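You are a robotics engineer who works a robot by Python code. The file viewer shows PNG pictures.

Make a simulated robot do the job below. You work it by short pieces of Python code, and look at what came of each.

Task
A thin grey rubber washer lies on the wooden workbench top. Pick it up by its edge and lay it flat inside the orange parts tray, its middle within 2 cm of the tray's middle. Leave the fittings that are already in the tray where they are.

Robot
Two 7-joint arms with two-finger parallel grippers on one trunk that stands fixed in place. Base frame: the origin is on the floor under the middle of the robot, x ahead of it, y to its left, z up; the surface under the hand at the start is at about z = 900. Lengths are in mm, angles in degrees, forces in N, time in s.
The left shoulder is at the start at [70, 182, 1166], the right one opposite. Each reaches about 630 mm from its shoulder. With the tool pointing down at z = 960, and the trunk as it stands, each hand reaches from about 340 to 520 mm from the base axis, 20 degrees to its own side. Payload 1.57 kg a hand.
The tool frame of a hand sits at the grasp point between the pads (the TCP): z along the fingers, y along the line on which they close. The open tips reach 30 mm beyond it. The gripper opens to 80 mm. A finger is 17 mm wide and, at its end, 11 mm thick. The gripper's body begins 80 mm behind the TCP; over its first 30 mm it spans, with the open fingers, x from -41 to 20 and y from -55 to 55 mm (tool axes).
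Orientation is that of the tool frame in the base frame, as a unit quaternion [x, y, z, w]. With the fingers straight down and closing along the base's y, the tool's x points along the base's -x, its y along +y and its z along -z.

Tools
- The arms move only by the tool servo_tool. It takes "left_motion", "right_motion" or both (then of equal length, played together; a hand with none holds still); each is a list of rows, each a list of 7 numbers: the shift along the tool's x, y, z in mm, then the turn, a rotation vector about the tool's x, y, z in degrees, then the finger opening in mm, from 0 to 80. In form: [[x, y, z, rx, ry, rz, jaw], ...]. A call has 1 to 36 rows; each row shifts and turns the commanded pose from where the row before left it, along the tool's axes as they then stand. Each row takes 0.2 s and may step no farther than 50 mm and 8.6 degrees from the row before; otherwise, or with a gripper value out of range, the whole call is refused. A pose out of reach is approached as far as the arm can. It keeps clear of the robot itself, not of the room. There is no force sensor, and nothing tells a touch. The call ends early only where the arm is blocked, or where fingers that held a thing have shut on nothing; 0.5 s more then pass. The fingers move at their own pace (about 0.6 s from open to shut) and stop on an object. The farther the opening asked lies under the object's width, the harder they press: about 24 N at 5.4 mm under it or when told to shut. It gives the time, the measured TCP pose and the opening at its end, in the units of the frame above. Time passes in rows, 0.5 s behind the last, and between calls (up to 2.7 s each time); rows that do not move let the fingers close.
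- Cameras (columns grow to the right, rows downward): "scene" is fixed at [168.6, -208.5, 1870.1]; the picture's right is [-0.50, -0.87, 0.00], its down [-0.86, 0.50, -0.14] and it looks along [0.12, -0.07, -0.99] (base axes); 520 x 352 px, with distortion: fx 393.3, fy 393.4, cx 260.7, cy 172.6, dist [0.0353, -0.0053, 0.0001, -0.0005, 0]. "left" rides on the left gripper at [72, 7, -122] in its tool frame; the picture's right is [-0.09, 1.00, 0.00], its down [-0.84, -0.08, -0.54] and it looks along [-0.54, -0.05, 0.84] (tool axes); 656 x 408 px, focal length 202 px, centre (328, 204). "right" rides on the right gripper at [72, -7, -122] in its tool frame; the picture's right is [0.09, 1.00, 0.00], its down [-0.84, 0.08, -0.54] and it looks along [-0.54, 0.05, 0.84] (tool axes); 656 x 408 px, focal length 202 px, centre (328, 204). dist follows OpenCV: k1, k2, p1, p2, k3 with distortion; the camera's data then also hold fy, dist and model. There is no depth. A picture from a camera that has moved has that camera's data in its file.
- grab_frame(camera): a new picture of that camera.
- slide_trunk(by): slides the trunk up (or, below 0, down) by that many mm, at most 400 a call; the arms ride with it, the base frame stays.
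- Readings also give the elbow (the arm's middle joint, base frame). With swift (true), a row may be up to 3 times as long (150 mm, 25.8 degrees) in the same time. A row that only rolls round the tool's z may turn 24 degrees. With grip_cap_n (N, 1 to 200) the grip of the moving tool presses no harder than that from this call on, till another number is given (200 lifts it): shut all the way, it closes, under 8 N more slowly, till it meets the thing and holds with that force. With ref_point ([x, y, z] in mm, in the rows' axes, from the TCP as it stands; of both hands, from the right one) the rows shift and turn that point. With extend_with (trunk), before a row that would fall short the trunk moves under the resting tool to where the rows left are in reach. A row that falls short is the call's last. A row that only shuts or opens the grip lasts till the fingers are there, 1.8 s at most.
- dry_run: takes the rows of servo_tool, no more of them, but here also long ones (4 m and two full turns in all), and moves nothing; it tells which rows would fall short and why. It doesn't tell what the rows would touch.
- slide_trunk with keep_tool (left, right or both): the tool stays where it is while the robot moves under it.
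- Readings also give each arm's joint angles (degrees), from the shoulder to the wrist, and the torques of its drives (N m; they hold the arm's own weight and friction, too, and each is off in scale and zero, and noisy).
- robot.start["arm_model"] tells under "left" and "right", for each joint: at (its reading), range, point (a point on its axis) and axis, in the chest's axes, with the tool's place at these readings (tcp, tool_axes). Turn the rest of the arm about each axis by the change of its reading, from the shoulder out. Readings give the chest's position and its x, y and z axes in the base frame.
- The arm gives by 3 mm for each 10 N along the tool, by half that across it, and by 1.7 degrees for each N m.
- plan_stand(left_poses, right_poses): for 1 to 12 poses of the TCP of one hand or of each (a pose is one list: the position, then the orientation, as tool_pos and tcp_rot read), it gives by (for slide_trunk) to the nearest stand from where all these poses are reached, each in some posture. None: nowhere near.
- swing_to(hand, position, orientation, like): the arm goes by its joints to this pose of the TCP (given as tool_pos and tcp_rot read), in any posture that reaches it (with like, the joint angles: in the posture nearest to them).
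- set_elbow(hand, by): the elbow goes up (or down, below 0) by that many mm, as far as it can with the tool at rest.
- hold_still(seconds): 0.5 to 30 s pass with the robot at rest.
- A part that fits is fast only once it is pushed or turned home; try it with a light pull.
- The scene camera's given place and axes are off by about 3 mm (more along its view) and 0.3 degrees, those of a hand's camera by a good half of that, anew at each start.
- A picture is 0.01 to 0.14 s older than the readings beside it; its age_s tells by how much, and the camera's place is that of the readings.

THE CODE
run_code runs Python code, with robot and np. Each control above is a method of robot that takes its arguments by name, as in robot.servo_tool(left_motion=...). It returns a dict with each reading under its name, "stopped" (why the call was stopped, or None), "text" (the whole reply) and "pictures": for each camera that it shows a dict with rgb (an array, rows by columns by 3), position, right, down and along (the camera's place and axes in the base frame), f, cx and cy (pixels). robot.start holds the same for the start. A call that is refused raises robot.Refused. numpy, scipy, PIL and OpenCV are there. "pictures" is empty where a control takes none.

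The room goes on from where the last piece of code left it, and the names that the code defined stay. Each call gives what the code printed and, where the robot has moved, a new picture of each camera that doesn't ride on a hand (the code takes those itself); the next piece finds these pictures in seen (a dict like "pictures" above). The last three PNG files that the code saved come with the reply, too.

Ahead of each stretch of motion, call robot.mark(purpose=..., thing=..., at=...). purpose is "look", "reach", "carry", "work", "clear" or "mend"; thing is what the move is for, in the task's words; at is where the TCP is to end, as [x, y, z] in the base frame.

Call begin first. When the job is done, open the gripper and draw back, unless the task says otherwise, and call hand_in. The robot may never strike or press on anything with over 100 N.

Request:
begin()

```text
The code runs in /workdir/runs/start0.
time_s: 0.0
left_tool_pos: [273.9, -46.7, 1102.6]
left_tcp_rot: [0.0, 1.0, 0.002, 0.001]
left_opening: 80.0
left_joint angles: [117.2, -1.8, -79.9, 86.1, -63.2, 99.9, -87.3]
left_joint torques: [4.81, 1.46, 2.77, -1.03, 0.0, 0.01, 0.02]
left_elbow: [263.9, 154.4, 1267.6]
right_tool_pos: [160.6, -452.5, 1124.8]
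right_tcp_rot: [0.0, 1.0, 0.001, 0.0]
right_opening: 80.1
right_joint angles: [123.1, 18.1, 65.2, 89.8, 58.2, 101.5, 61.9]
right_joint torques: [2.78, -2.44, -2.4, -1.59, -0.07, 0.0, 0.03]
right_elbow: [233.1, -267.1, 1285.7]
trunk travel left (down, up): [-804.0, 136.0]
chest position: [2.4, -2.2, 1166.5]
chest axes: [[1.0, 0.0004, -0.002], [-0.0004, 1.0, 0.002], [0.002, -0.002, 1.0]]
at 0 s; pictures: scene
```

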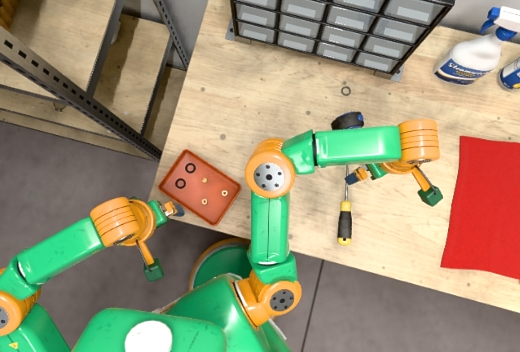

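```python
from PIL import Image
import cv2
print(robot.start.keys())
print(robot.start['text'])
print(robot.start['arm_model'])
P=robot.start['pictures']
for k,v in P.items(): print(k,{a:b for a,b in v.items() if a!='rgb'})
sc=P['scene']
Image.fromarray(sc['rgb']).resize((1560,1056),Image.BICUBIC).save('s.png')
for c in ['left','right']:
    r=robot.grab_frame(camera=c)
    p=r['pictures'][c]
    print({a:b for a,b in p.items() if a!='rgb'})
    globals()['p_'+c]=p
    Image.fromarray(p['rgb']).resize((1312,816),Image.BICUBIC).save(c+'.png')
```

```text
dict_keys(['stopped', 'text', 'time_s', 'left_tool_pos', 'left_tcp_rot', 'left_opening', 'left_joint angles', 'left_joint torques', 'left_elbow', 'right_tool_pos', 'right_tcp_rot', 'right_opening', 'right_joint angles', 'right_joint torques', 'right_elbow', 'trunk travel left (down, up)', 'chest position', 'chest axes', 'pictures', 'arm_model'])
time_s: 0.0
left_tool_pos: [273.9, -46.7, 1102.6]
left_tcp_rot: [0.0, 1.0, 0.002, 0.001]
left_opening: 80.0
left_joint angles: [117.2, -1.8, -79.9, 86.1, -63.2, 99.9, -87.3]
left_joint torques: [4.81, 1.46, 2.77, -1.03, 0.0, 0.01, 0.02]
left_elbow: [263.9, 154.4, 1267.6]
right_tool_pos: [160.6, -452.5, 1124.8]
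right_tcp_rot: [0.0, 1.0, 0.001, 0.0]
right_opening: 80.1
right_joint angles: [123.1, 18.1, 65.2, 89.8, 58.2, 101.5, 61.9]
right_joint torques: [2.78, -2.44, -2.4, -1.59, -0.07, 0.0, 0.03]
right_elbow: [233.1, -267.1, 1285.7]
trunk travel left (down, up): [-804.0, 136.0]
chest position: [2.4, -2.2, 1166.5]
chest axes: [[1.0, 0.0004, -0.002], [-0.0004, 1.0, 0.002], [0.002, -0.002, 1.0]]
{'left': {'at': [117.19, -1.79, -79.94, 86.07, -63.15, 99.87, -87.32], 'range': [[-66.0, 170.0], [-23.0, 147.0], [-147.0, 147.0], [2.0, 144.0], [-164.0, 164.0], [-115.0, 115.0], [-172.0, 172.0]], 'point': [[67.7, 132.2, -0.3], [67.7, 184.4, -0.4], [125.9, 182.4, 29.6], [259.3, 155.8, 102.9], [276.3, 93.1, 124.2], [269.9, -41.7, 148.1], [270.1, -41.9, 93.1]], 'axis': [[0.0, -1.0, 0.002], [-0.4587, 0.0018, 0.8886], [-0.8882, 0.0303, -0.4585], [0.4468, -0.1764, -0.8771], [0.0463, 0.9836, -0.1743], [0.9989, -0.0464, 0.0033], [-0.0031, 0.0031, 1.0]], 'slides': [False, False, False, False, False, False, False], 'tcp': [270.6, -42.4, -61.9], 'tool_axes': [[-1.0, -0.0004, -0.0031], [-0.0004, 1.0, -0.0031], [0.0031, -0.0031, -1.0]]}, 'right': {'at': [123.07, 18.08, 65.16, 89.75, 58.19, 101.51, 61.87], 'range': [[-66.0, 170.0], [-23.0, 147.0], [-147.0, 147.0], [2.0, 144.0], [-164.0, 164.0], [-115.0, 115.0], [-172.0, 172.0]], 'point': [[67.7, -127.4, 0.2], [67.7, -179.7, 0.3], [119.8, -199.9, 34.4], [231.0, -266.5, 118.5], [219.1, -329.0, 143.2], [155.7, -447.4, 170.8], [155.9, -447.6, 115.8]], 'axis': [[0.0, -1.0, 0.002], [0.5473, -0.0017, -0.837], [0.7957, -0.3092, 0.5209], [0.3875, -0.4011, -0.83], [-0.4621, -0.8636, 0.2015], [0.8821, -0.471, 0.0044], [0.003, -0.0038, -1.0]], 'slides': [False, False, False, False, False, False, False], 'tcp': [156.4, -448.2, -39.2], 'tool_axes': [[-1.0, -0.0007, -0.003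], [-0.0006, 1.0, -0.0038], [0.003, -0.0038, -1.0]]}}
scene {'position': array([ 168.6, -208.5, 1870.1]), 'right': array([-0.5007, -0.8656,  0.    ]), 'down': array([-0.8575,  0.496 , -0.1369]), 'along': array([ 0.1185, -0.0686, -0.9906]), 'f': 393.3, 'cx': 260.7, 'cy': 172.6, 'fy': 393.4, 'dist': array([ 0.0353, -0.0053,  0.0001, -0.0005,  0.    ]), 'model': 'radial', 'age_s': 0.096}
right {'position': array([  89. , -458.3, 1245. ]), 'right': array([-0.0927,  0.9957, -0.0013]), 'down': array([0.8371, 0.0786, 0.5414]), 'along': array([ 0.5391,  0.0491, -0.8408]), 'f': 201.9, 'cx': 328.0, 'cy': 204.0, 'age_s': 0.044}
left {'position': array([ 201.6,  -40. , 1225.9]), 'right': array([ 9.090e-02,  9.958e-01, -5.000e-04]), 'down': array([ 0.8377, -0.0761,  0.5407]), 'along': array([ 0.5384, -0.0496, -0.8412]), 'f': 201.9, 'cx': 328.0, 'cy': 204.0, 'age_s': 0.031}
{'position': array([ 201.6,  -40. , 1225.9]), 'right': array([ 9.090e-02,  9.958e-01, -5.000e-04]), 'down': array([ 0.8377, -0.0761,  0.5407]), 'along': array([ 0.5384, -0.0496, -0.8412]), 'f': 201.9, 'cx': 328.0, 'cy': 204.0, 'age_s': 0.031}
{'position': array([  89. , -458.3, 1245. ]), 'right': array([-0.0927,  0.9957, -0.0013]), 'down': array([0.8371, 0.0786, 0.5414]), 'along': array([ 0.5391,  0.0491, -0.8408]), 'f': 201.9, 'cx': 328.0, 'cy': 204.0, 'age_s': 0.044}
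at 0 s; pictures: s.png, left.png, right.png
```

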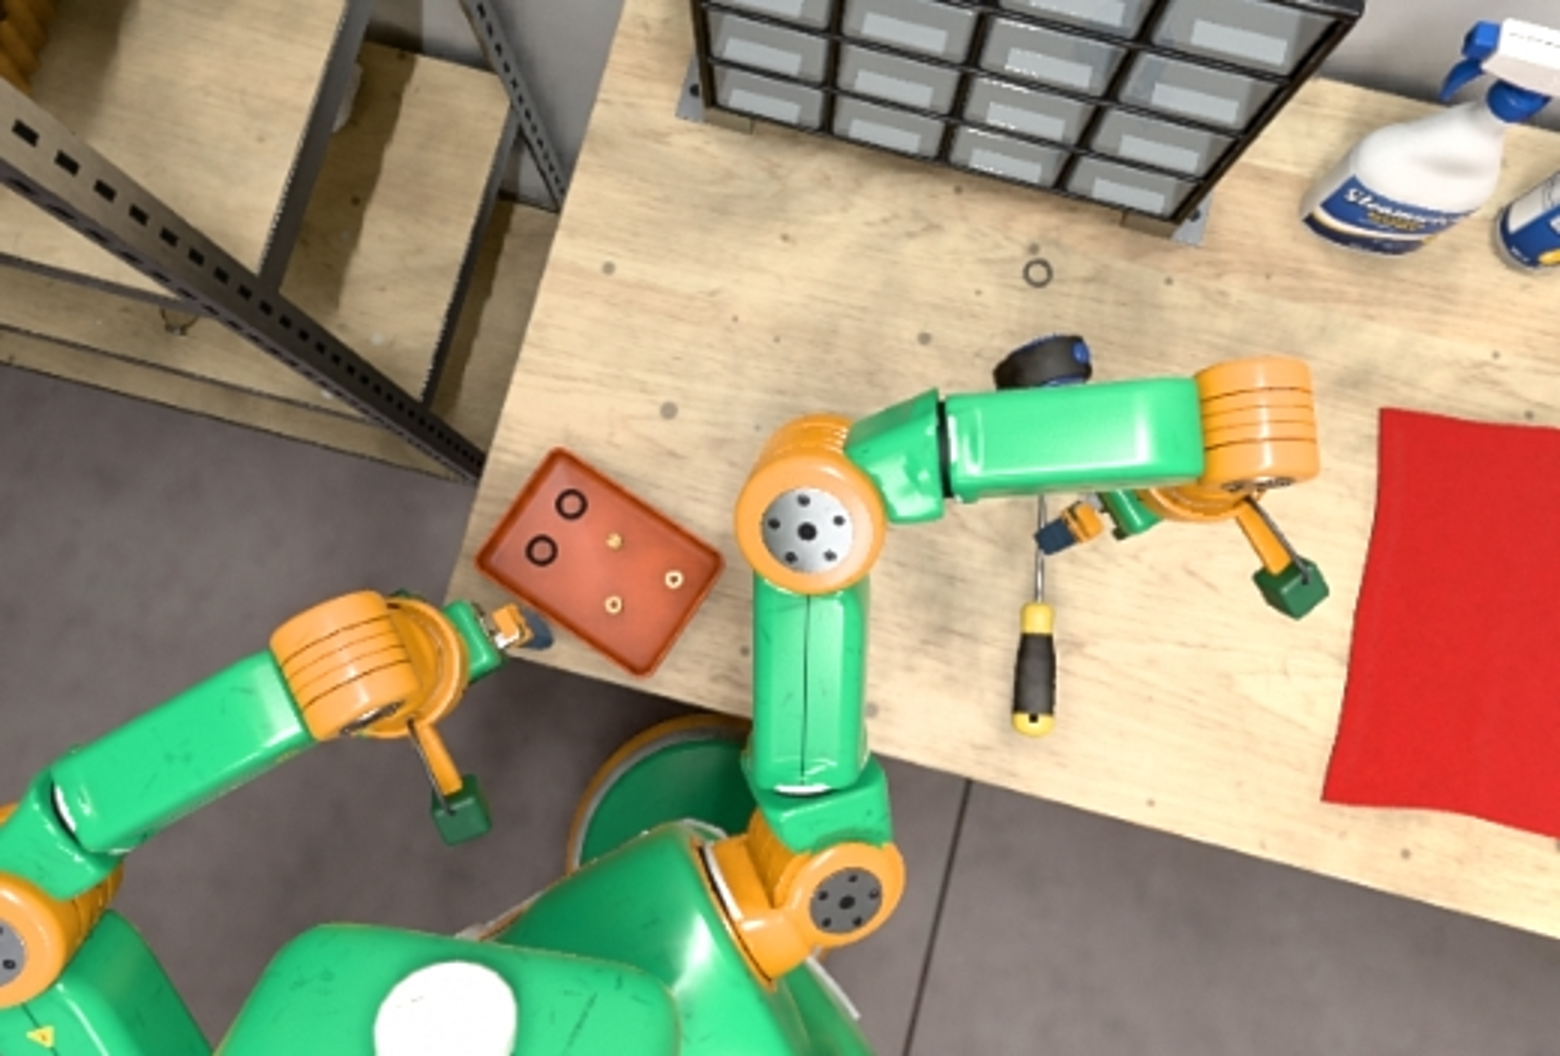

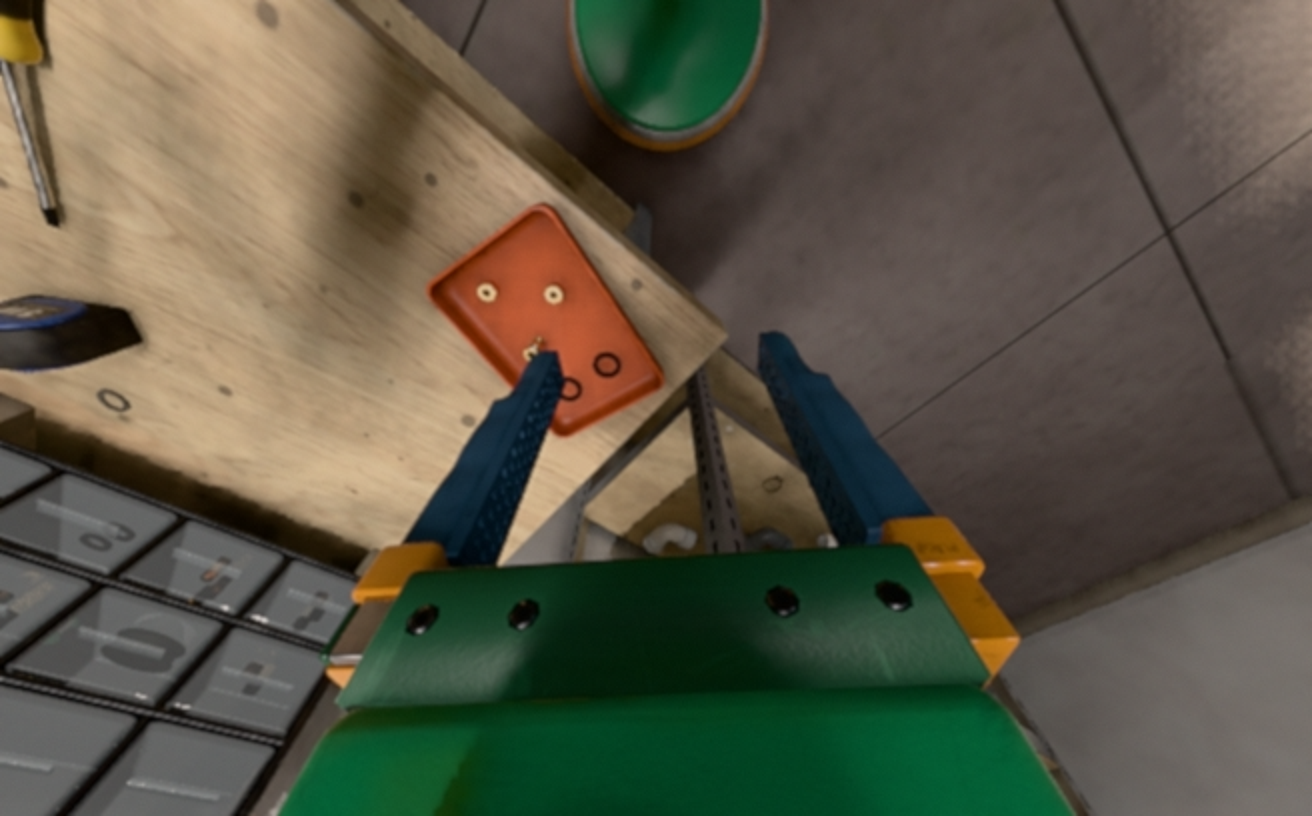

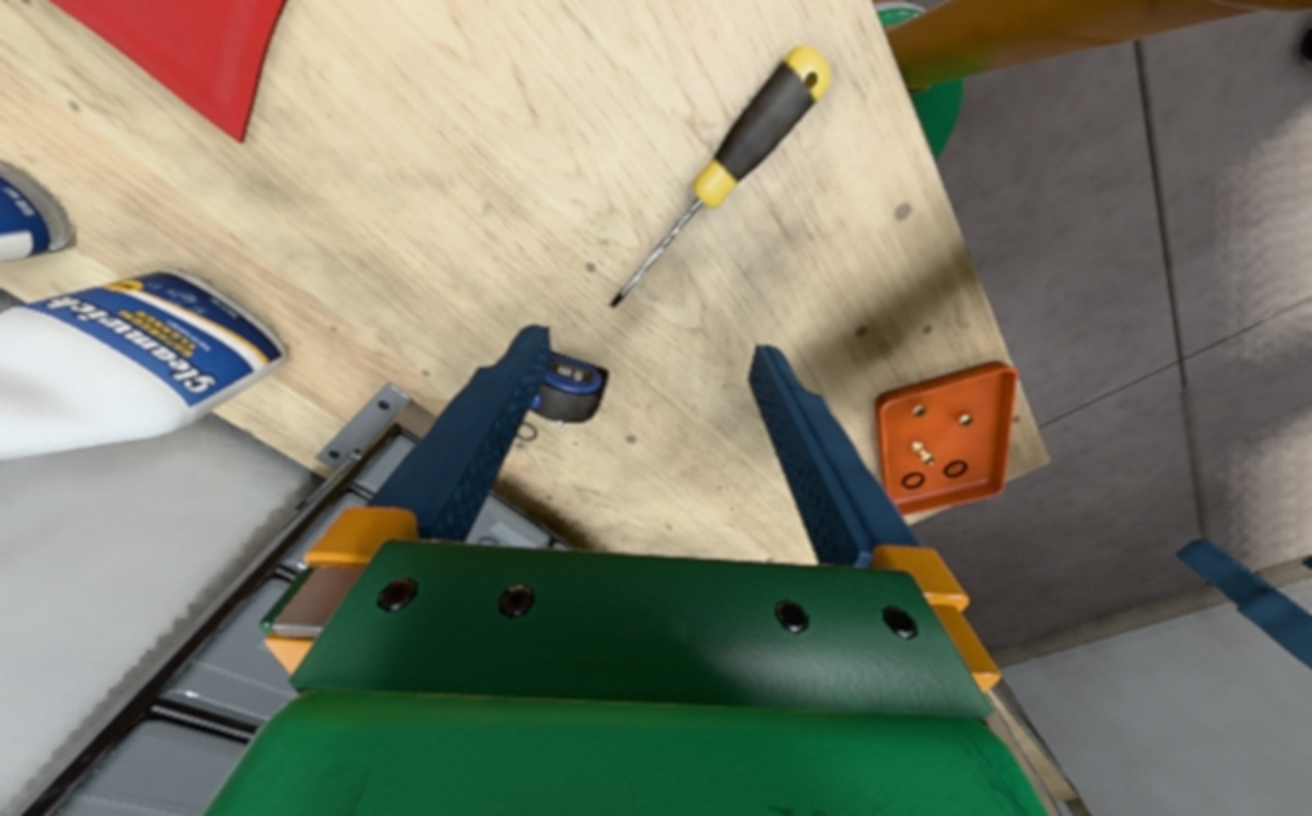

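```python
from scipy.spatial.transform import Rotation as Rot
def ray(p,u,v):
    if 'dist' in p:
        K=np.array([[p['f'],0,p['cx']],[0,p['fy'],p['cy']],[0,0,1]])
        x,y=cv2.undistortPoints(np.array([[[u,v]]],float),K,np.array(p['dist']))[0,0]
    else:
        x,y=(u-p['cx'])/p['f'],(v-p['cy'])/p['f']
    d=p['along']+x*p['right']+y*p['down']
    return np.array(p['position'],float),d/np.linalg.norm(d)
def onz(p,u,v,z):
    o,d=ray(p,u,v); return o+d*(z-o[2])/d[2]
def tri(obs):
    A=np.zeros((3,3));b=np.zeros(3);rs=[ray(*o) for o in obs]
    for o,d in rs:
        M=np.eye(3)-np.outer(d,d);A+=M;b+=M@o
    X=np.linalg.solve(A,b)
    return X.round(1),[round(float(np.linalg.norm(np.cross(X-o,d))),1) for o,d in rs]
def proj(p,X):
    d=np.array(X,float)-p['position'];z=d@p['along'];x=d@p['right']/z;y=d@p['down']/z
    if 'dist' in p:
        k1,k2,p1,p2,k3=p['dist'];r2=x*x+y*y;s=1+k1*r2+k2*r2*r2
        x,y=x*s+2*p1*x*y+p2*(r2+2*x*x),y*s+p1*(r2+2*y*y)+2*p2*x*y
    return np.array([p['cx']+p['f']*x,p['cy']+p.get('fy',p['f'])*y])
def crop(p,u0,v0,u1,v1,s,name=None):
    im=Image.fromarray(p['rgb']).crop((u0,v0,u1,v1)).resize(((u1-u0)*s,(v1-v0)*s),Image.BICUBIC)
    if name: im.save(name)
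    return im
S=lambda u,v:(sc,u/3,v/3)
L=lambda u,v:(p_left,u/2,v/2)
R=lambda u,v:(p_right,u/2,v/2)
print('washer',tri([S(1038,272),L(114,401),R(526,432)]))
print('knot',tri([S(924,339),L(225,391),R(631,439)]))
print('knot2',tri([S(744,652),L(431,180),R(927,329)]))
print('oring1',tri([S(571,504),L(569,389),R(912,481)]))
print('oring2',tri([S(541,550),L(607,364),R(955,469)]))
print('nut1',tri([S(674,579),L(486,292),R(919,410)]))
print('nut2',tri([S(614,605),L(554,294),R(966,419)]))
print('fit',tri([S(615,541),L(534,349),R(922,452)]))
print('tray c1',tri([S(724,563),L(428,290),R(877,398)]))
print('tray c2',tri([S(644,678),L(545,202),R(1015,360)]))
print('tray c3',tri([S(474,564),L(666,383),R(1002,496)]))
print('tray c4',tri([S(557,446),L(560,437)]))
print('cab foot',tri([S(1200,245),R(390,383)]))
crop(sc,310,50,400,150,10,'a.png')
crop(p_left,0,130,130,240,8,'b.png')
crop(sc,150,140,250,235,10,'c.png')
```

```text
washer (array([ 357. , -572.6,  897.6]), [2.4, 1.4, 1.7])
knot (array([ 355.9, -459.6,  897.2]), [3.0, 1.7, 2.1])
knot2 (array([ 205. , -197.7,  896.9]), [4.4, 3.2, 2.2])
oring1 (array([ 381.8, -134.4,  900.8]), [4.6, 3.3, 1.8])
oring2 (array([359.9, -94.8, 900.8]), [4.8, 3.8, 1.4])
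nut1 (array([ 283.1, -177.8,  911. ]), [4.3, 3.2, 2.2])
nut2 (array([ 289.5, -125.3,  909.9]), [4.3, 3.5, 2.0])
fit (array([ 333.8, -151.8,  911.8]), [4.8, 3.8, 2.4])
tray c1 (array([ 275.6, -221.5,  909.4]), [6.3, 5.1, 4.0])
tray c2 (array([ 224.3, -116.8,  911.6]), [3.6, 3.5, 3.7])
tray c3 (array([374.7, -44.5, 920. ]), [4.1, 3.2, 2.7])
tray c4 (array([ 422. , -147.5,  923.9]), [3.8, 3.8])
cab foot (array([ 310.6, -705.6,  892. ]), [0.1, 0.1])
at 0 s; pictures: a.png, b.png, c.png
```

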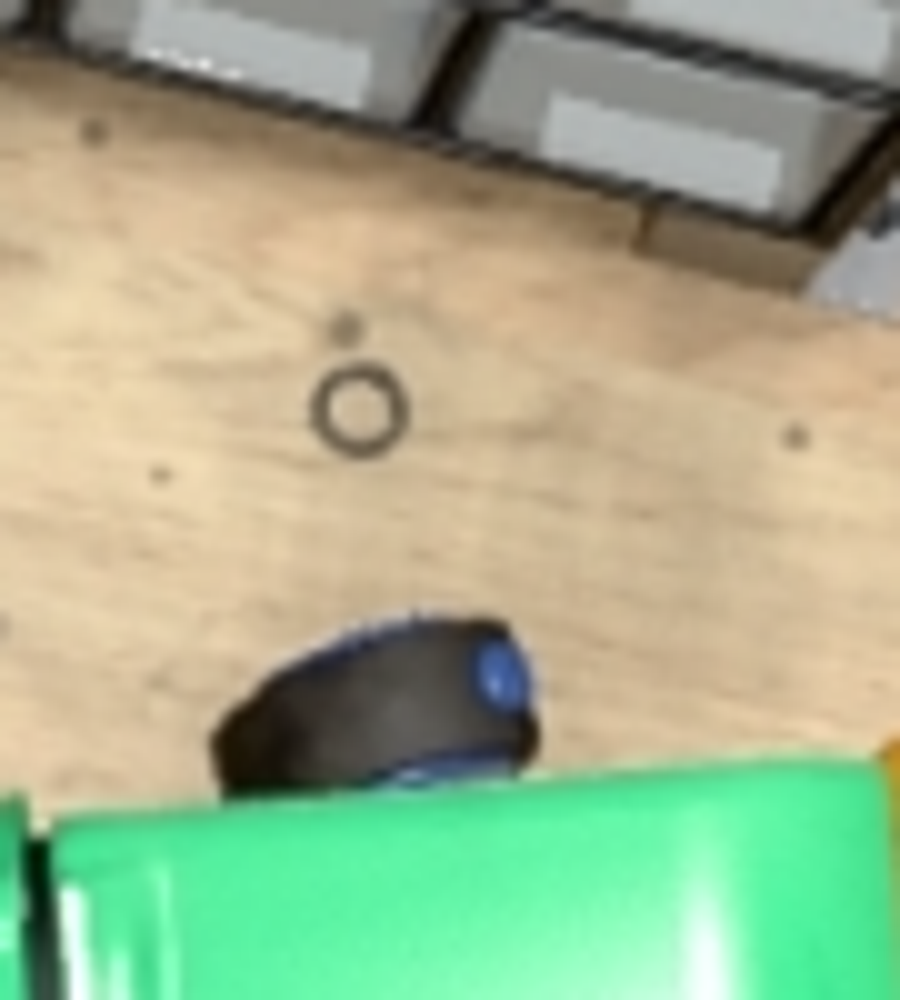

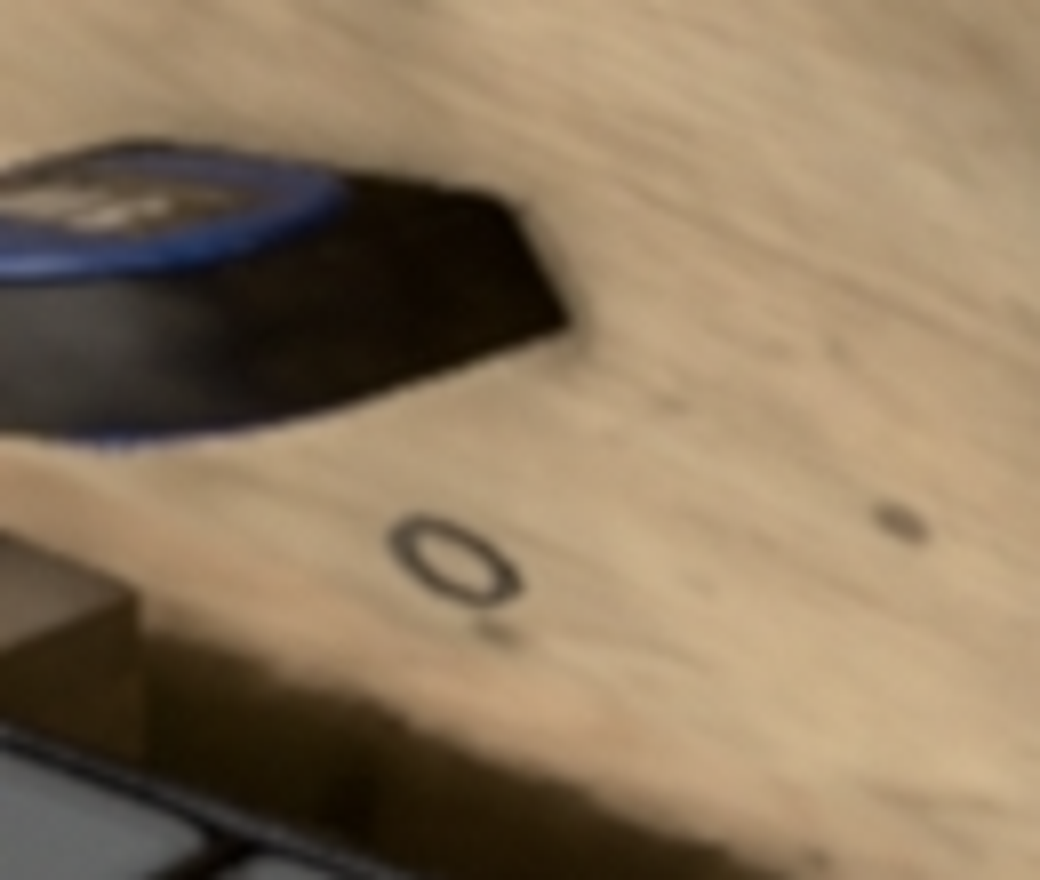

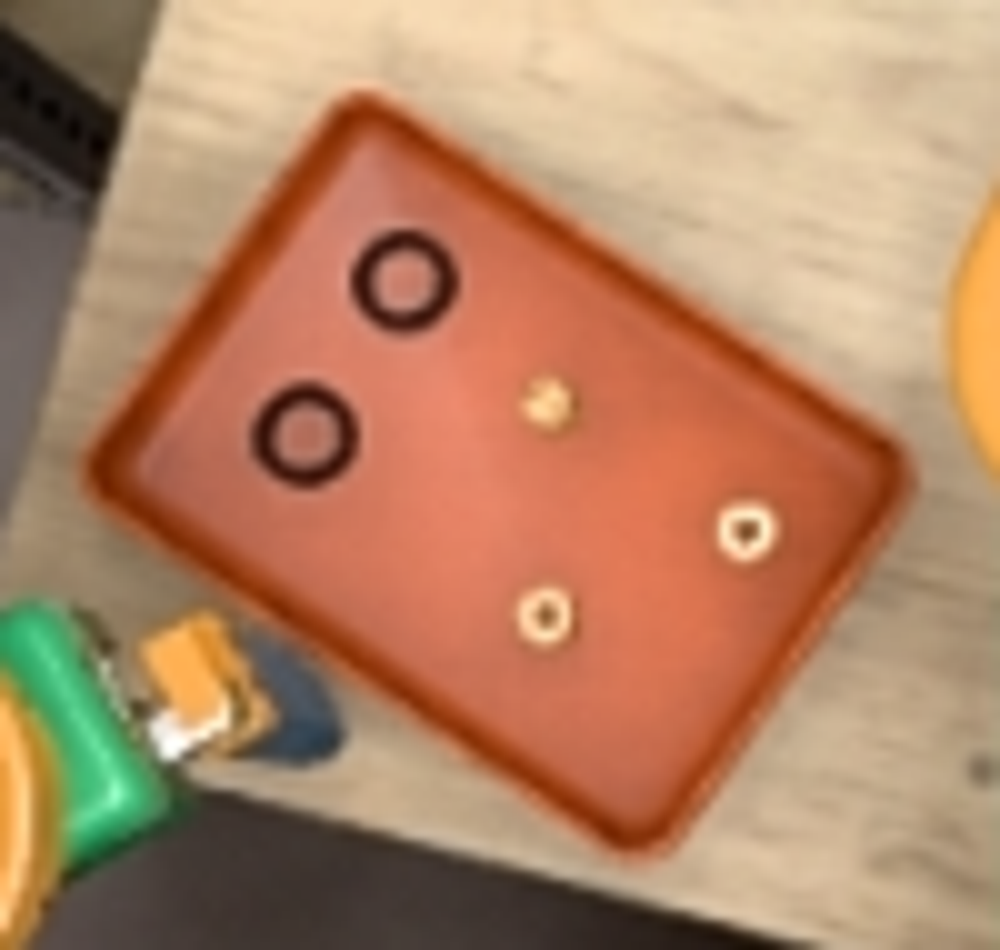

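```python
for n,(u,v) in dict(footR=(1200,245),footR2=(1172,238),footR3=(1122,226),footL=(677,118),footL2=(752,135),benchL1=(625,0),benchL2=(445,610),front1=(750,718),front2=(1560,938)).items():
    print(n,onz(*S(u,v),898).round(0))
for z in [920,930,940]:
    print(z,'cab bottom',onz(*S(1180,224),z).round(),onz(*S(706,108),z).round())
for z in [1100,1150,1200,1250,1300]:
    print(z,'cab top corner',onz(*S(1362,10),z).round())
for z in [900,935,970]:
    print(z,'tape',[onz(*S(u,v),z).round() for u,v in [(994,372),(1040,338),(1083,337),(1092,372),(1075,352)]])
print('tape corner',onz(*L(142,340),898),onz(*L(128,310),898), onz(*R(608,370),898))
print('spray',[onz(*S(u,v),898).round() for u,v in [(1305,220),(1400,252)]])
crop(p_right,240,150,340,240,10,'a.png')
crop(p_right,420,170,530,270,9,'b.png')
crop(p_left,205,90,345,230,7,'c.png')
```

```text
footR [ 310. -703.  898.]
footR2 [ 327. -685.  898.]
footR3 [ 357. -654.  898.]
footL [ 634. -372.  898.]
footL2 [ 588. -421.  898.]
benchL1 [ 751. -386.  898.]
benchL2 [357.   2. 898.]
front1 [ 156. -171.  898.]
front2 [-305. -636.  898.]
920 cab bottom [ 330. -687.  920.] [ 619. -394.  920.]
930 cab bottom [ 329. -682.  930.] [ 614. -392.  930.]
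940 cab bottom [ 327. -677.  940.] [ 609. -390.  940.]
1100 cab top corner [ 367. -786. 1100.]
1150 cab top corner [ 354. -749. 1150.]
1200 cab top corner [ 341. -711. 1200.]
1250 cab top corner [ 328. -674. 1250.]
1300 cab top corner [ 315. -636. 1300.]
900 tape [array([ 303., -492.,  900.]), array([ 308., -541.,  900.]), array([ 291., -573.,  900.]), array([ 261., -564.,  900.]), array([ 283., -560.,  900.])]
935 tape [array([ 298., -482.,  935.]), array([ 303., -529.,  935.]), array([ 286., -560.,  935.]), array([ 258., -551.,  935.]), array([ 279., -548.,  935.])]
970 tape [array([ 293., -472.,  970.]), array([ 298., -517.,  970.]), array([ 282., -547.,  970.]), array([ 255., -538.,  970.]), array([ 275., -535.,  970.])]
tape corner [ 300.72272441 -499.08863862  898.        ] [ 274.56348397 -489.86099157  898.        ] [ 272.44224365 -488.13390176  898.        ]
spray [array([ 283., -791.,  898.]), array([ 219., -844.,  898.])]
at 0 s; pictures: a.png, b.png, c.png
```

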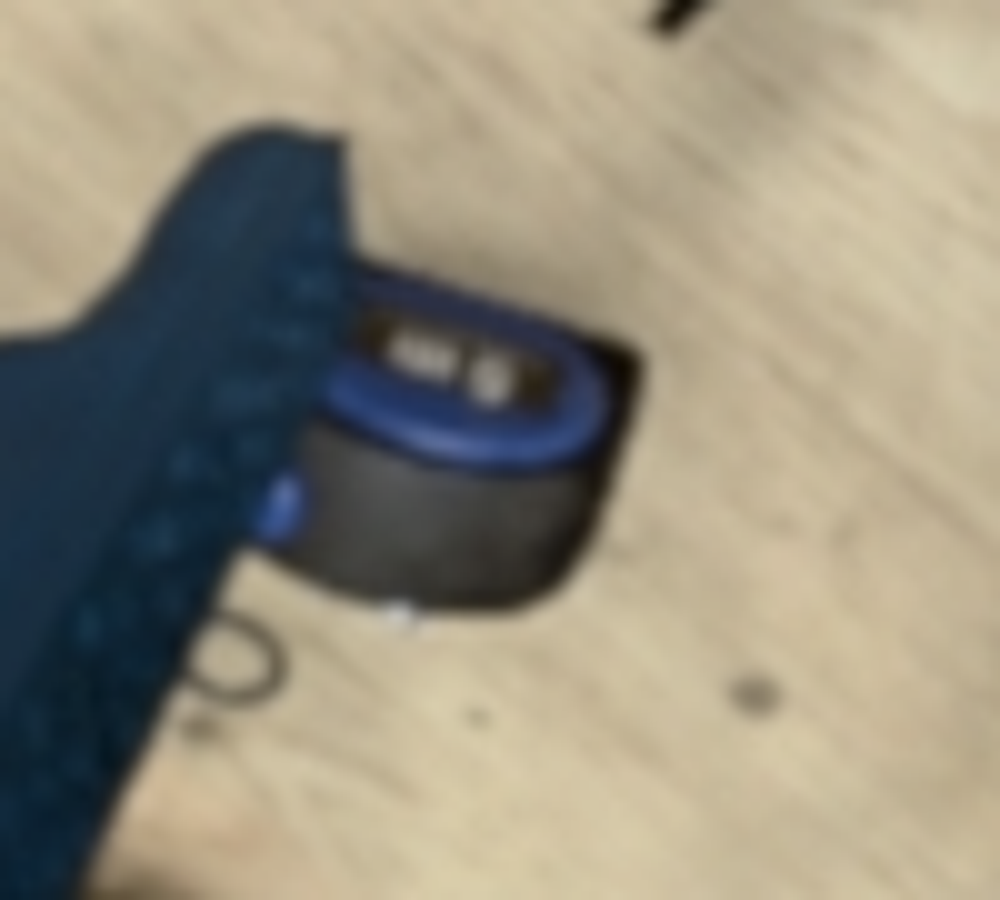

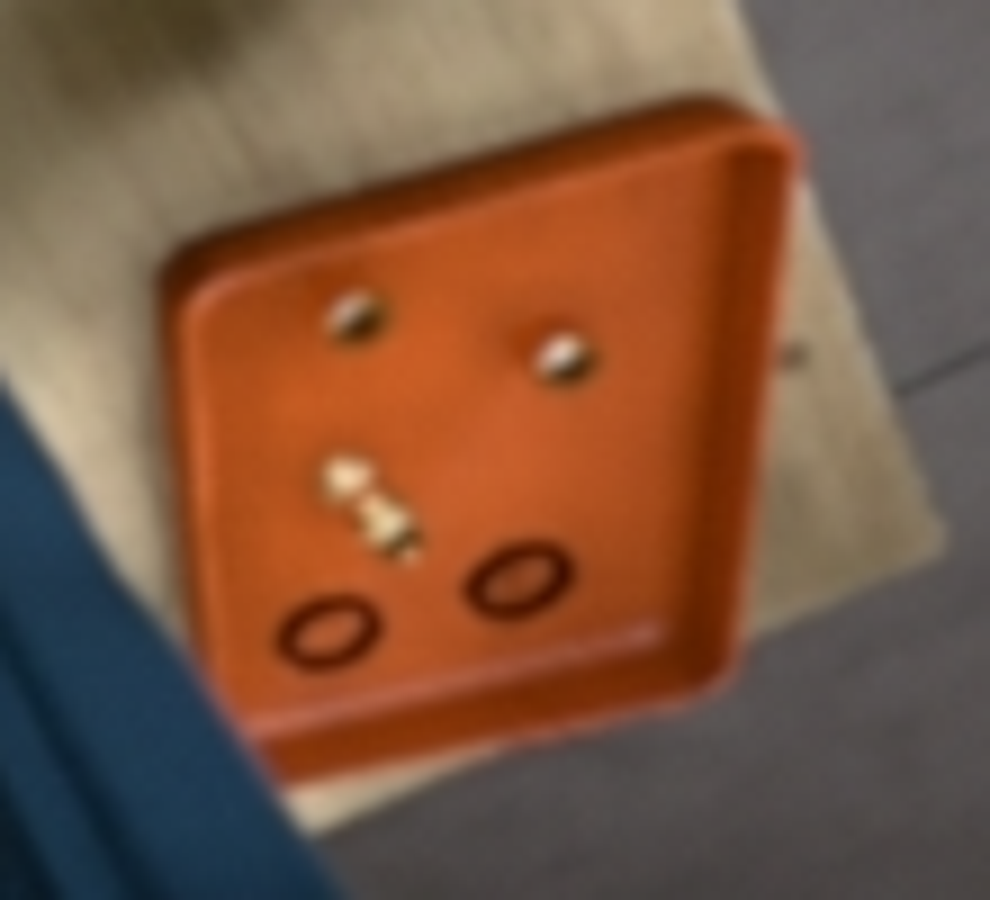

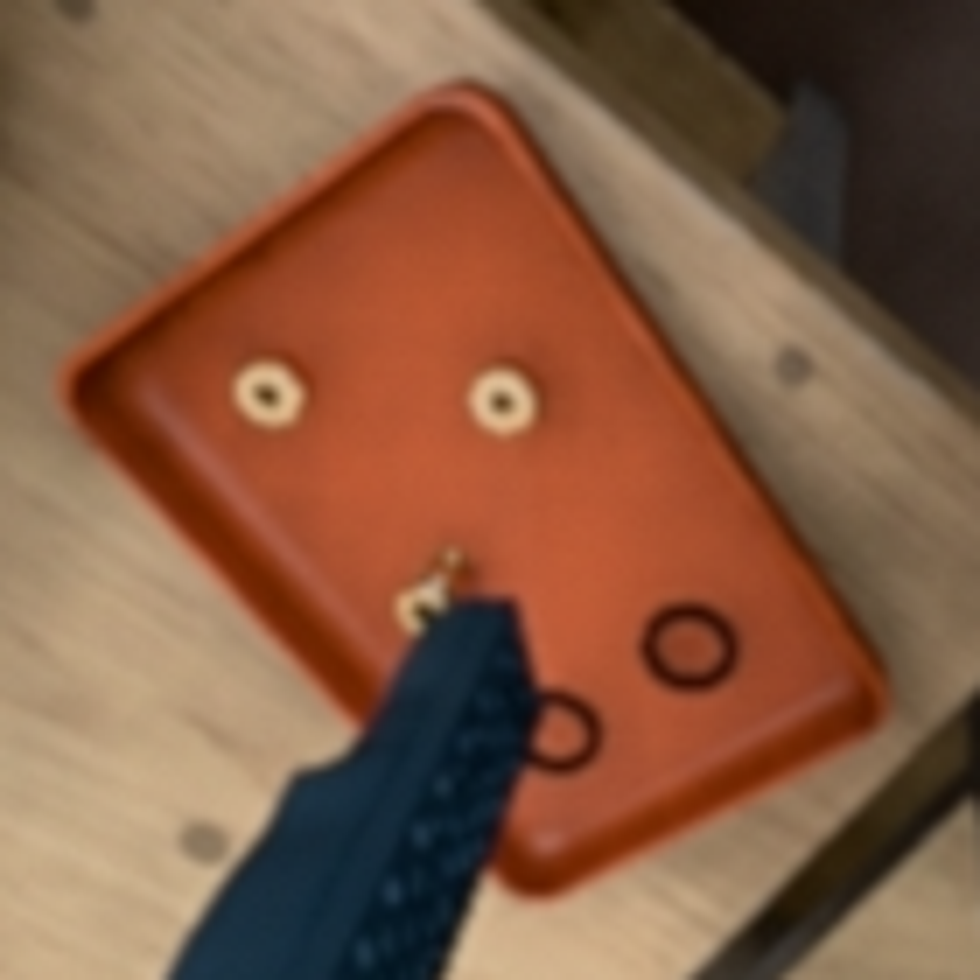

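```python
st=robot.start
def pose(r,h='right'): return np.array(r[h+'_tool_pos'],float),Rot.from_quat(r[h+'_tcp_rot'])
p0,R0=pose(st)
def intool(p,u,v,y,pr):
    o,d=ray(p,u,v);o=pr[1].inv().apply(o-pr[0]);d=pr[1].inv().apply(d)
    return (o+d*(y-o[1])/d[1]).round(1)
print(R0.inv().apply(p_right['position']-p0))
print(intool(p_right,240+34.5,150+13.3,-40,(p0,R0)),intool(p_right,240+35.5,150+25.5,-40,(p0,R0)))
print(intool(p_right,756/2,345/2,40,(p0,R0)),intool(p_right,750/2,380/2,40,(p0,R0)))
def ori(yaw,tilt):
    return Rot.from_euler('z',yaw,degrees=True)*Rot.from_quat([0,1,0,0])*Rot.from_euler('y',-tilt,degrees=True)
print(ori(-45,20).as_matrix().round(2))
def rowto(pa,Ra,pb,Rb,j): return list(Ra.inv().apply(pb-pa))+list((Ra.inv()*Rb).as_rotvec(degrees=True))+[j]
W=np.array([357,-573,898.])
for yaw in [-45,-54]:
  for t in [10,14,17,20,24]:
    Rg=ori(yaw,t);pg=W-Rg.apply([6,0,30])
    r=robot.dry_run(right_motion=[rowto(p0,R0,pg,Rg,40)])
    print(yaw,t,pg.round(),np.linalg.norm(pg-Rg.apply([0,0,210])-[70,-182,1166]).round(),r['text'])
im=crop(p_right,230,150,430,290,6); a=np.array(im).astype(float); Image.fromarray((255*(a/255)**0.55).astype('uint8')).save('a.png')
crop(p_right,570,250,656,350,10,'b.png')
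```

```text
[  71.6          -5.55958864 -120.21135959]
[ 13.1 -40.   20.4] [  2.8 -40.   21.5]
[ 9.2 40.  29.6] [-4.9 40.  26.1]
[[-0.66  0.71  0.24]
 [ 0.66  0.71 -0.24]
 [-0.34  0.   -0.94]]
-45 10 [ 357. -573.  929.] 451.0 right hand would fall short: row 1 (row 1: the arm is stretched; short by 43.0 mm and 6.0 degrees; no clear posture reaches the last pose from here; it does with the tool turned by [-21.0, -21.0, 0.0] degrees about the base axes; with extend_with the robot looks for a place from which the rows are in reach)
-45 14 [ 356. -572.  929.] 435.0 right hand would fall short: row 1 (row 1: the arm is stretched; short by 17.0 mm and 3.0 degrees; no clear posture reaches the last pose from here; it does with the tool turned by [-11.0, -11.0, 0.0] degrees about the base axes; with extend_with the robot looks for a place from which the rows are in reach)
-45 17 [ 355. -571.  928.] 423.0 every row is in reach
-45 20 [ 354. -570.  928.] 412.0 every row is in reach
-45 24 [ 352. -568.  928.] 397.0 every row is in reach
-54 10 [ 357. -574.  929.] 450.0 right hand would fall short: row 1 (row 1: the arm is stretched; short by 41.0 mm and 7.0 degrees; no clear posture reaches the last pose from here; it does with the tool turned by [-5.0, -29.0, 4.0] degrees about the base axes; with extend_with the robot looks for a place from which the rows are in reach)
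-54 14 [ 356. -572.  929.] 434.0 right hand would fall short: row 1 (row 1: joint 7 at its end (1 is at the shoulder); short by 16.0 mm and 3.0 degrees; no clear posture reaches the last pose from here; it does with the tool turned by [-12.0, -9.0, 0.0] degrees about the base axes; with extend_with the robot looks for a place from which the rows are in reach)
-54 17 [ 355. -571.  928.] 422.0 every row is in reach
-54 20 [ 354. -569.  928.] 411.0 every row is in reach
-54 24 [ 353. -568.  928.] 396.0 every row is in reach
at 0 s; pictures: scene, a.png, b.png
```

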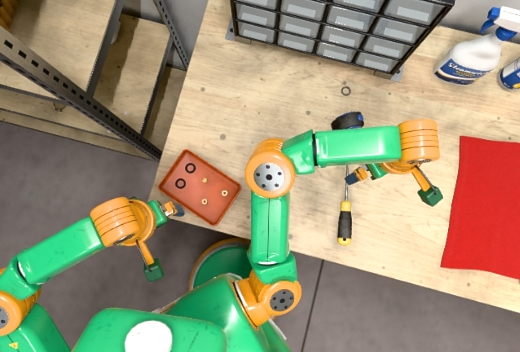

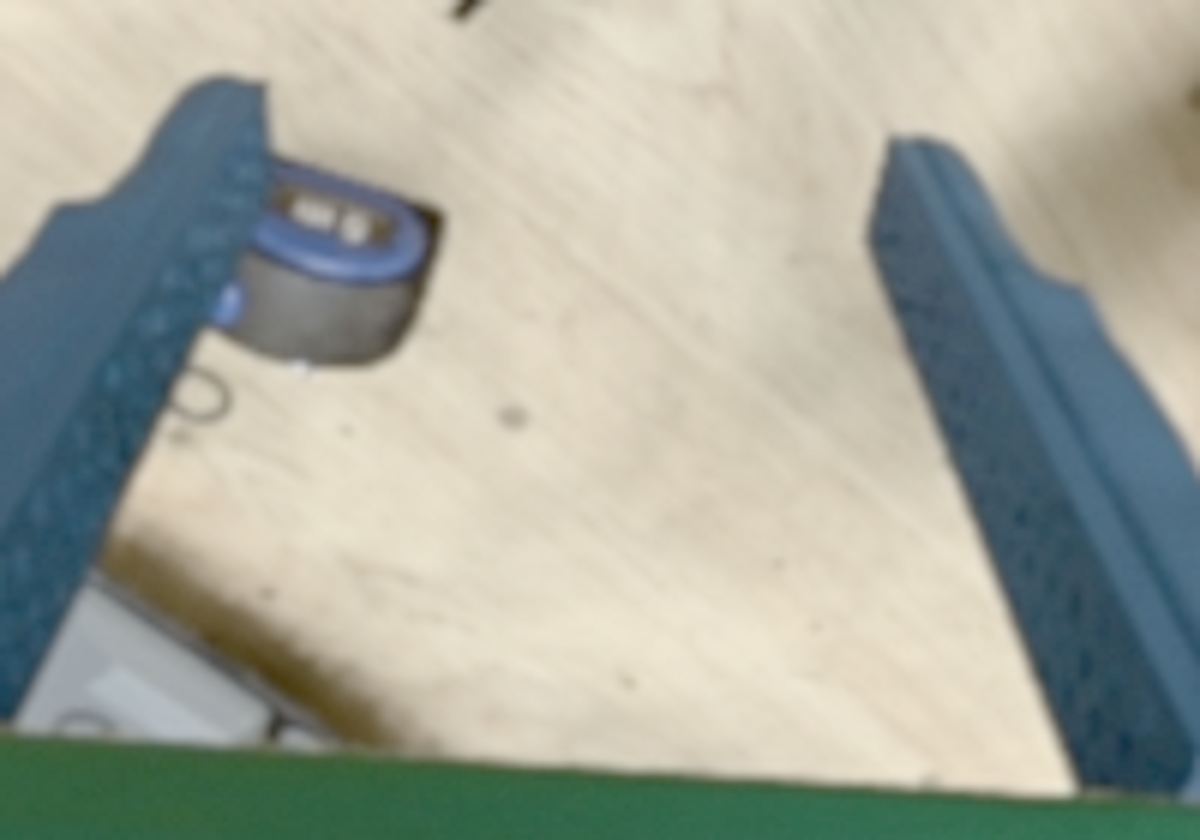

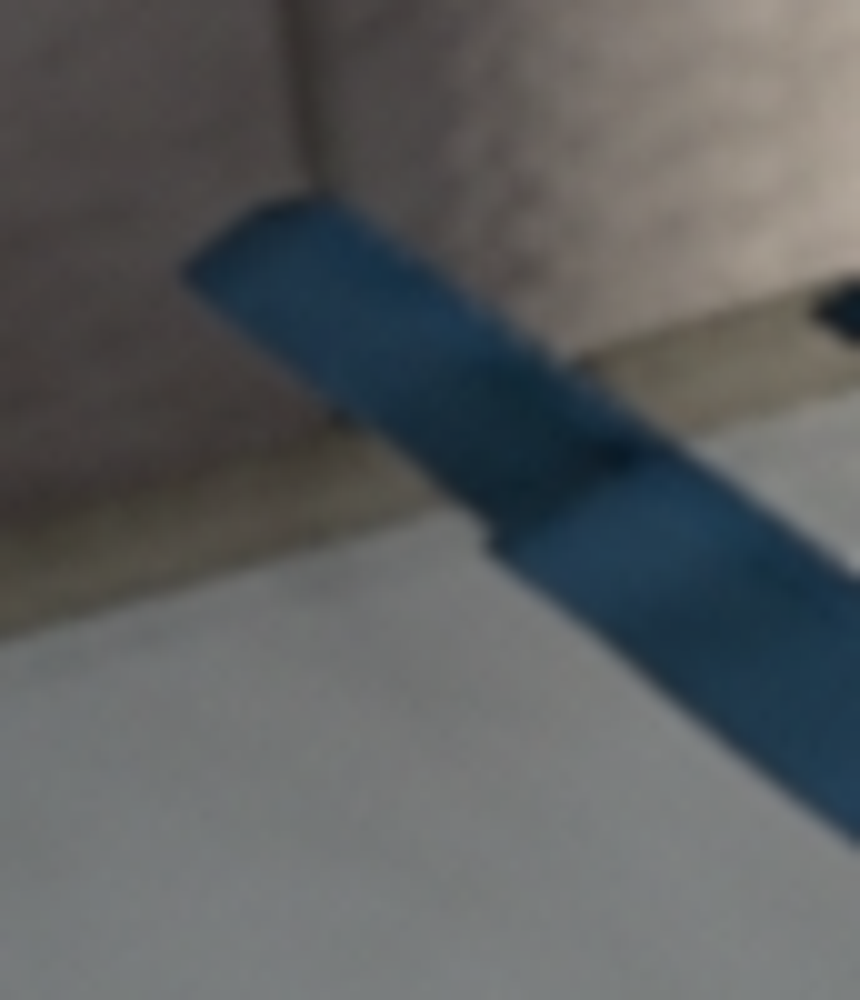

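```python
def mkrows(pa,Ra,path):
    rows=[]
    for p,Rr,j in path:
        rows.append([float(x) for x in rowto(pa,Ra,p,Rr,j)]);pa,Ra=p,Rr
    return rows
ss=lambda t:3*t*t-2*t**3
TIP=np.array([6,0,30.])
Rg=ori(-45,20);pg=W-Rg.apply(TIP)
ppre=pg-Rg.apply([0,0,45]);c2=ppre-Rg.apply([0,0,85]);c1=p0+np.array([70,-40,-15])
N=11;path=[]
for i in range(1,N+1):
    s=ss(i/N)
    p=(1-s)**3*p0+3*s*(1-s)**2*c1+3*s*s*(1-s)*c2+s**3*ppre
    q=ss(min(1,i/(N-1)))
    Rr=R0*Rot.from_rotvec((R0.inv()*Rg).as_rotvec()*q)
    path.append((p,Rr,80-42*q)); print((p+Rr.apply(TIP)).round())
rows=mkrows(p0,R0,path)
print(np.linalg.norm(np.array(rows)[:,:3],axis=1).max(),np.linalg.norm(np.array(rows)[:,3:6],axis=1).max())
d=robot.dry_run(right_motion=rows);print(d['text'])
if 'every row' in d['text']:
    robot.mark(purpose='reach',thing='thin grey rubber washer',at=[float(x) for x in ppre])
    r1=robot.servo_tool(right_motion=rows);print(r1['text'])
    cmd=(ppre,Rg)
    print(ppre,(Rg.inv()*pose(r1)[1]).as_rotvec(degrees=True))
    g1=robot.grab_frame(camera='right');h1=g1['pictures']['right']
    Image.fromarray(h1['rgb']).resize((1312,816),Image.BICUBIC).save('a.png')
    crop(h1,268,110,388,210,9,'b.png')
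```

```text
[ 160. -455. 1094.]
[ 174. -463. 1090.]
[ 197. -475. 1082.]
[ 225. -490. 1069.]
[ 255. -506. 1052.]
[ 284. -522. 1030.]
[ 309. -536. 1006.]
[ 328. -548.  982.]
[ 339. -556.  961.]
[ 345. -561.  946.]
[ 346. -562.  940.]
38.623411565999355 7.259539768215116
every row is in reach
time_s: 3.4
left_tool_pos: [274.2, -46.9, 1102.5]
left_tcp_rot: [0.0, 1.0, 0.002, 0.0]
left_opening: 80.0
left_joint angles: [117.1, -1.8, -80.0, 86.2, -63.1, 99.9, -87.2]
left_joint torques: [4.83, 1.62, 2.8, -0.97, 0.01, -0.02, 0.01]
left_elbow: [262.8, 153.0, 1270.6]
right_tool_pos: [342.4, -558.2, 971.2]
right_tcp_rot: [0.375, 0.91, -0.067, 0.161]
right_opening: 39.0
right_joint angles: [95.4, 28.0, 95.5, 58.4, 95.5, 70.5, 136.1]
right_joint torques: [4.19, -0.14, -2.74, -0.73, 0.07, -0.12, 0.04]
right_elbow: [252.2, -307.4, 1183.4]
right joints allow a turn about the tool's z of: [30.0, -310.0]
trunk travel left (down, up): [-804.0, 136.0]
chest position: [2.1, -1.6, 1166.9]
chest axes: [[1.0, 0.0, -0.0025], [0.0, 1.0, 0.0023], [0.0025, -0.0023, 1.0]]
[ 342.84842095 -558.84842095  970.52906742] [-0.00307286 -0.09448744 -0.2074939 ]
at 3 s; pictures: scene, a.png, b.png
```

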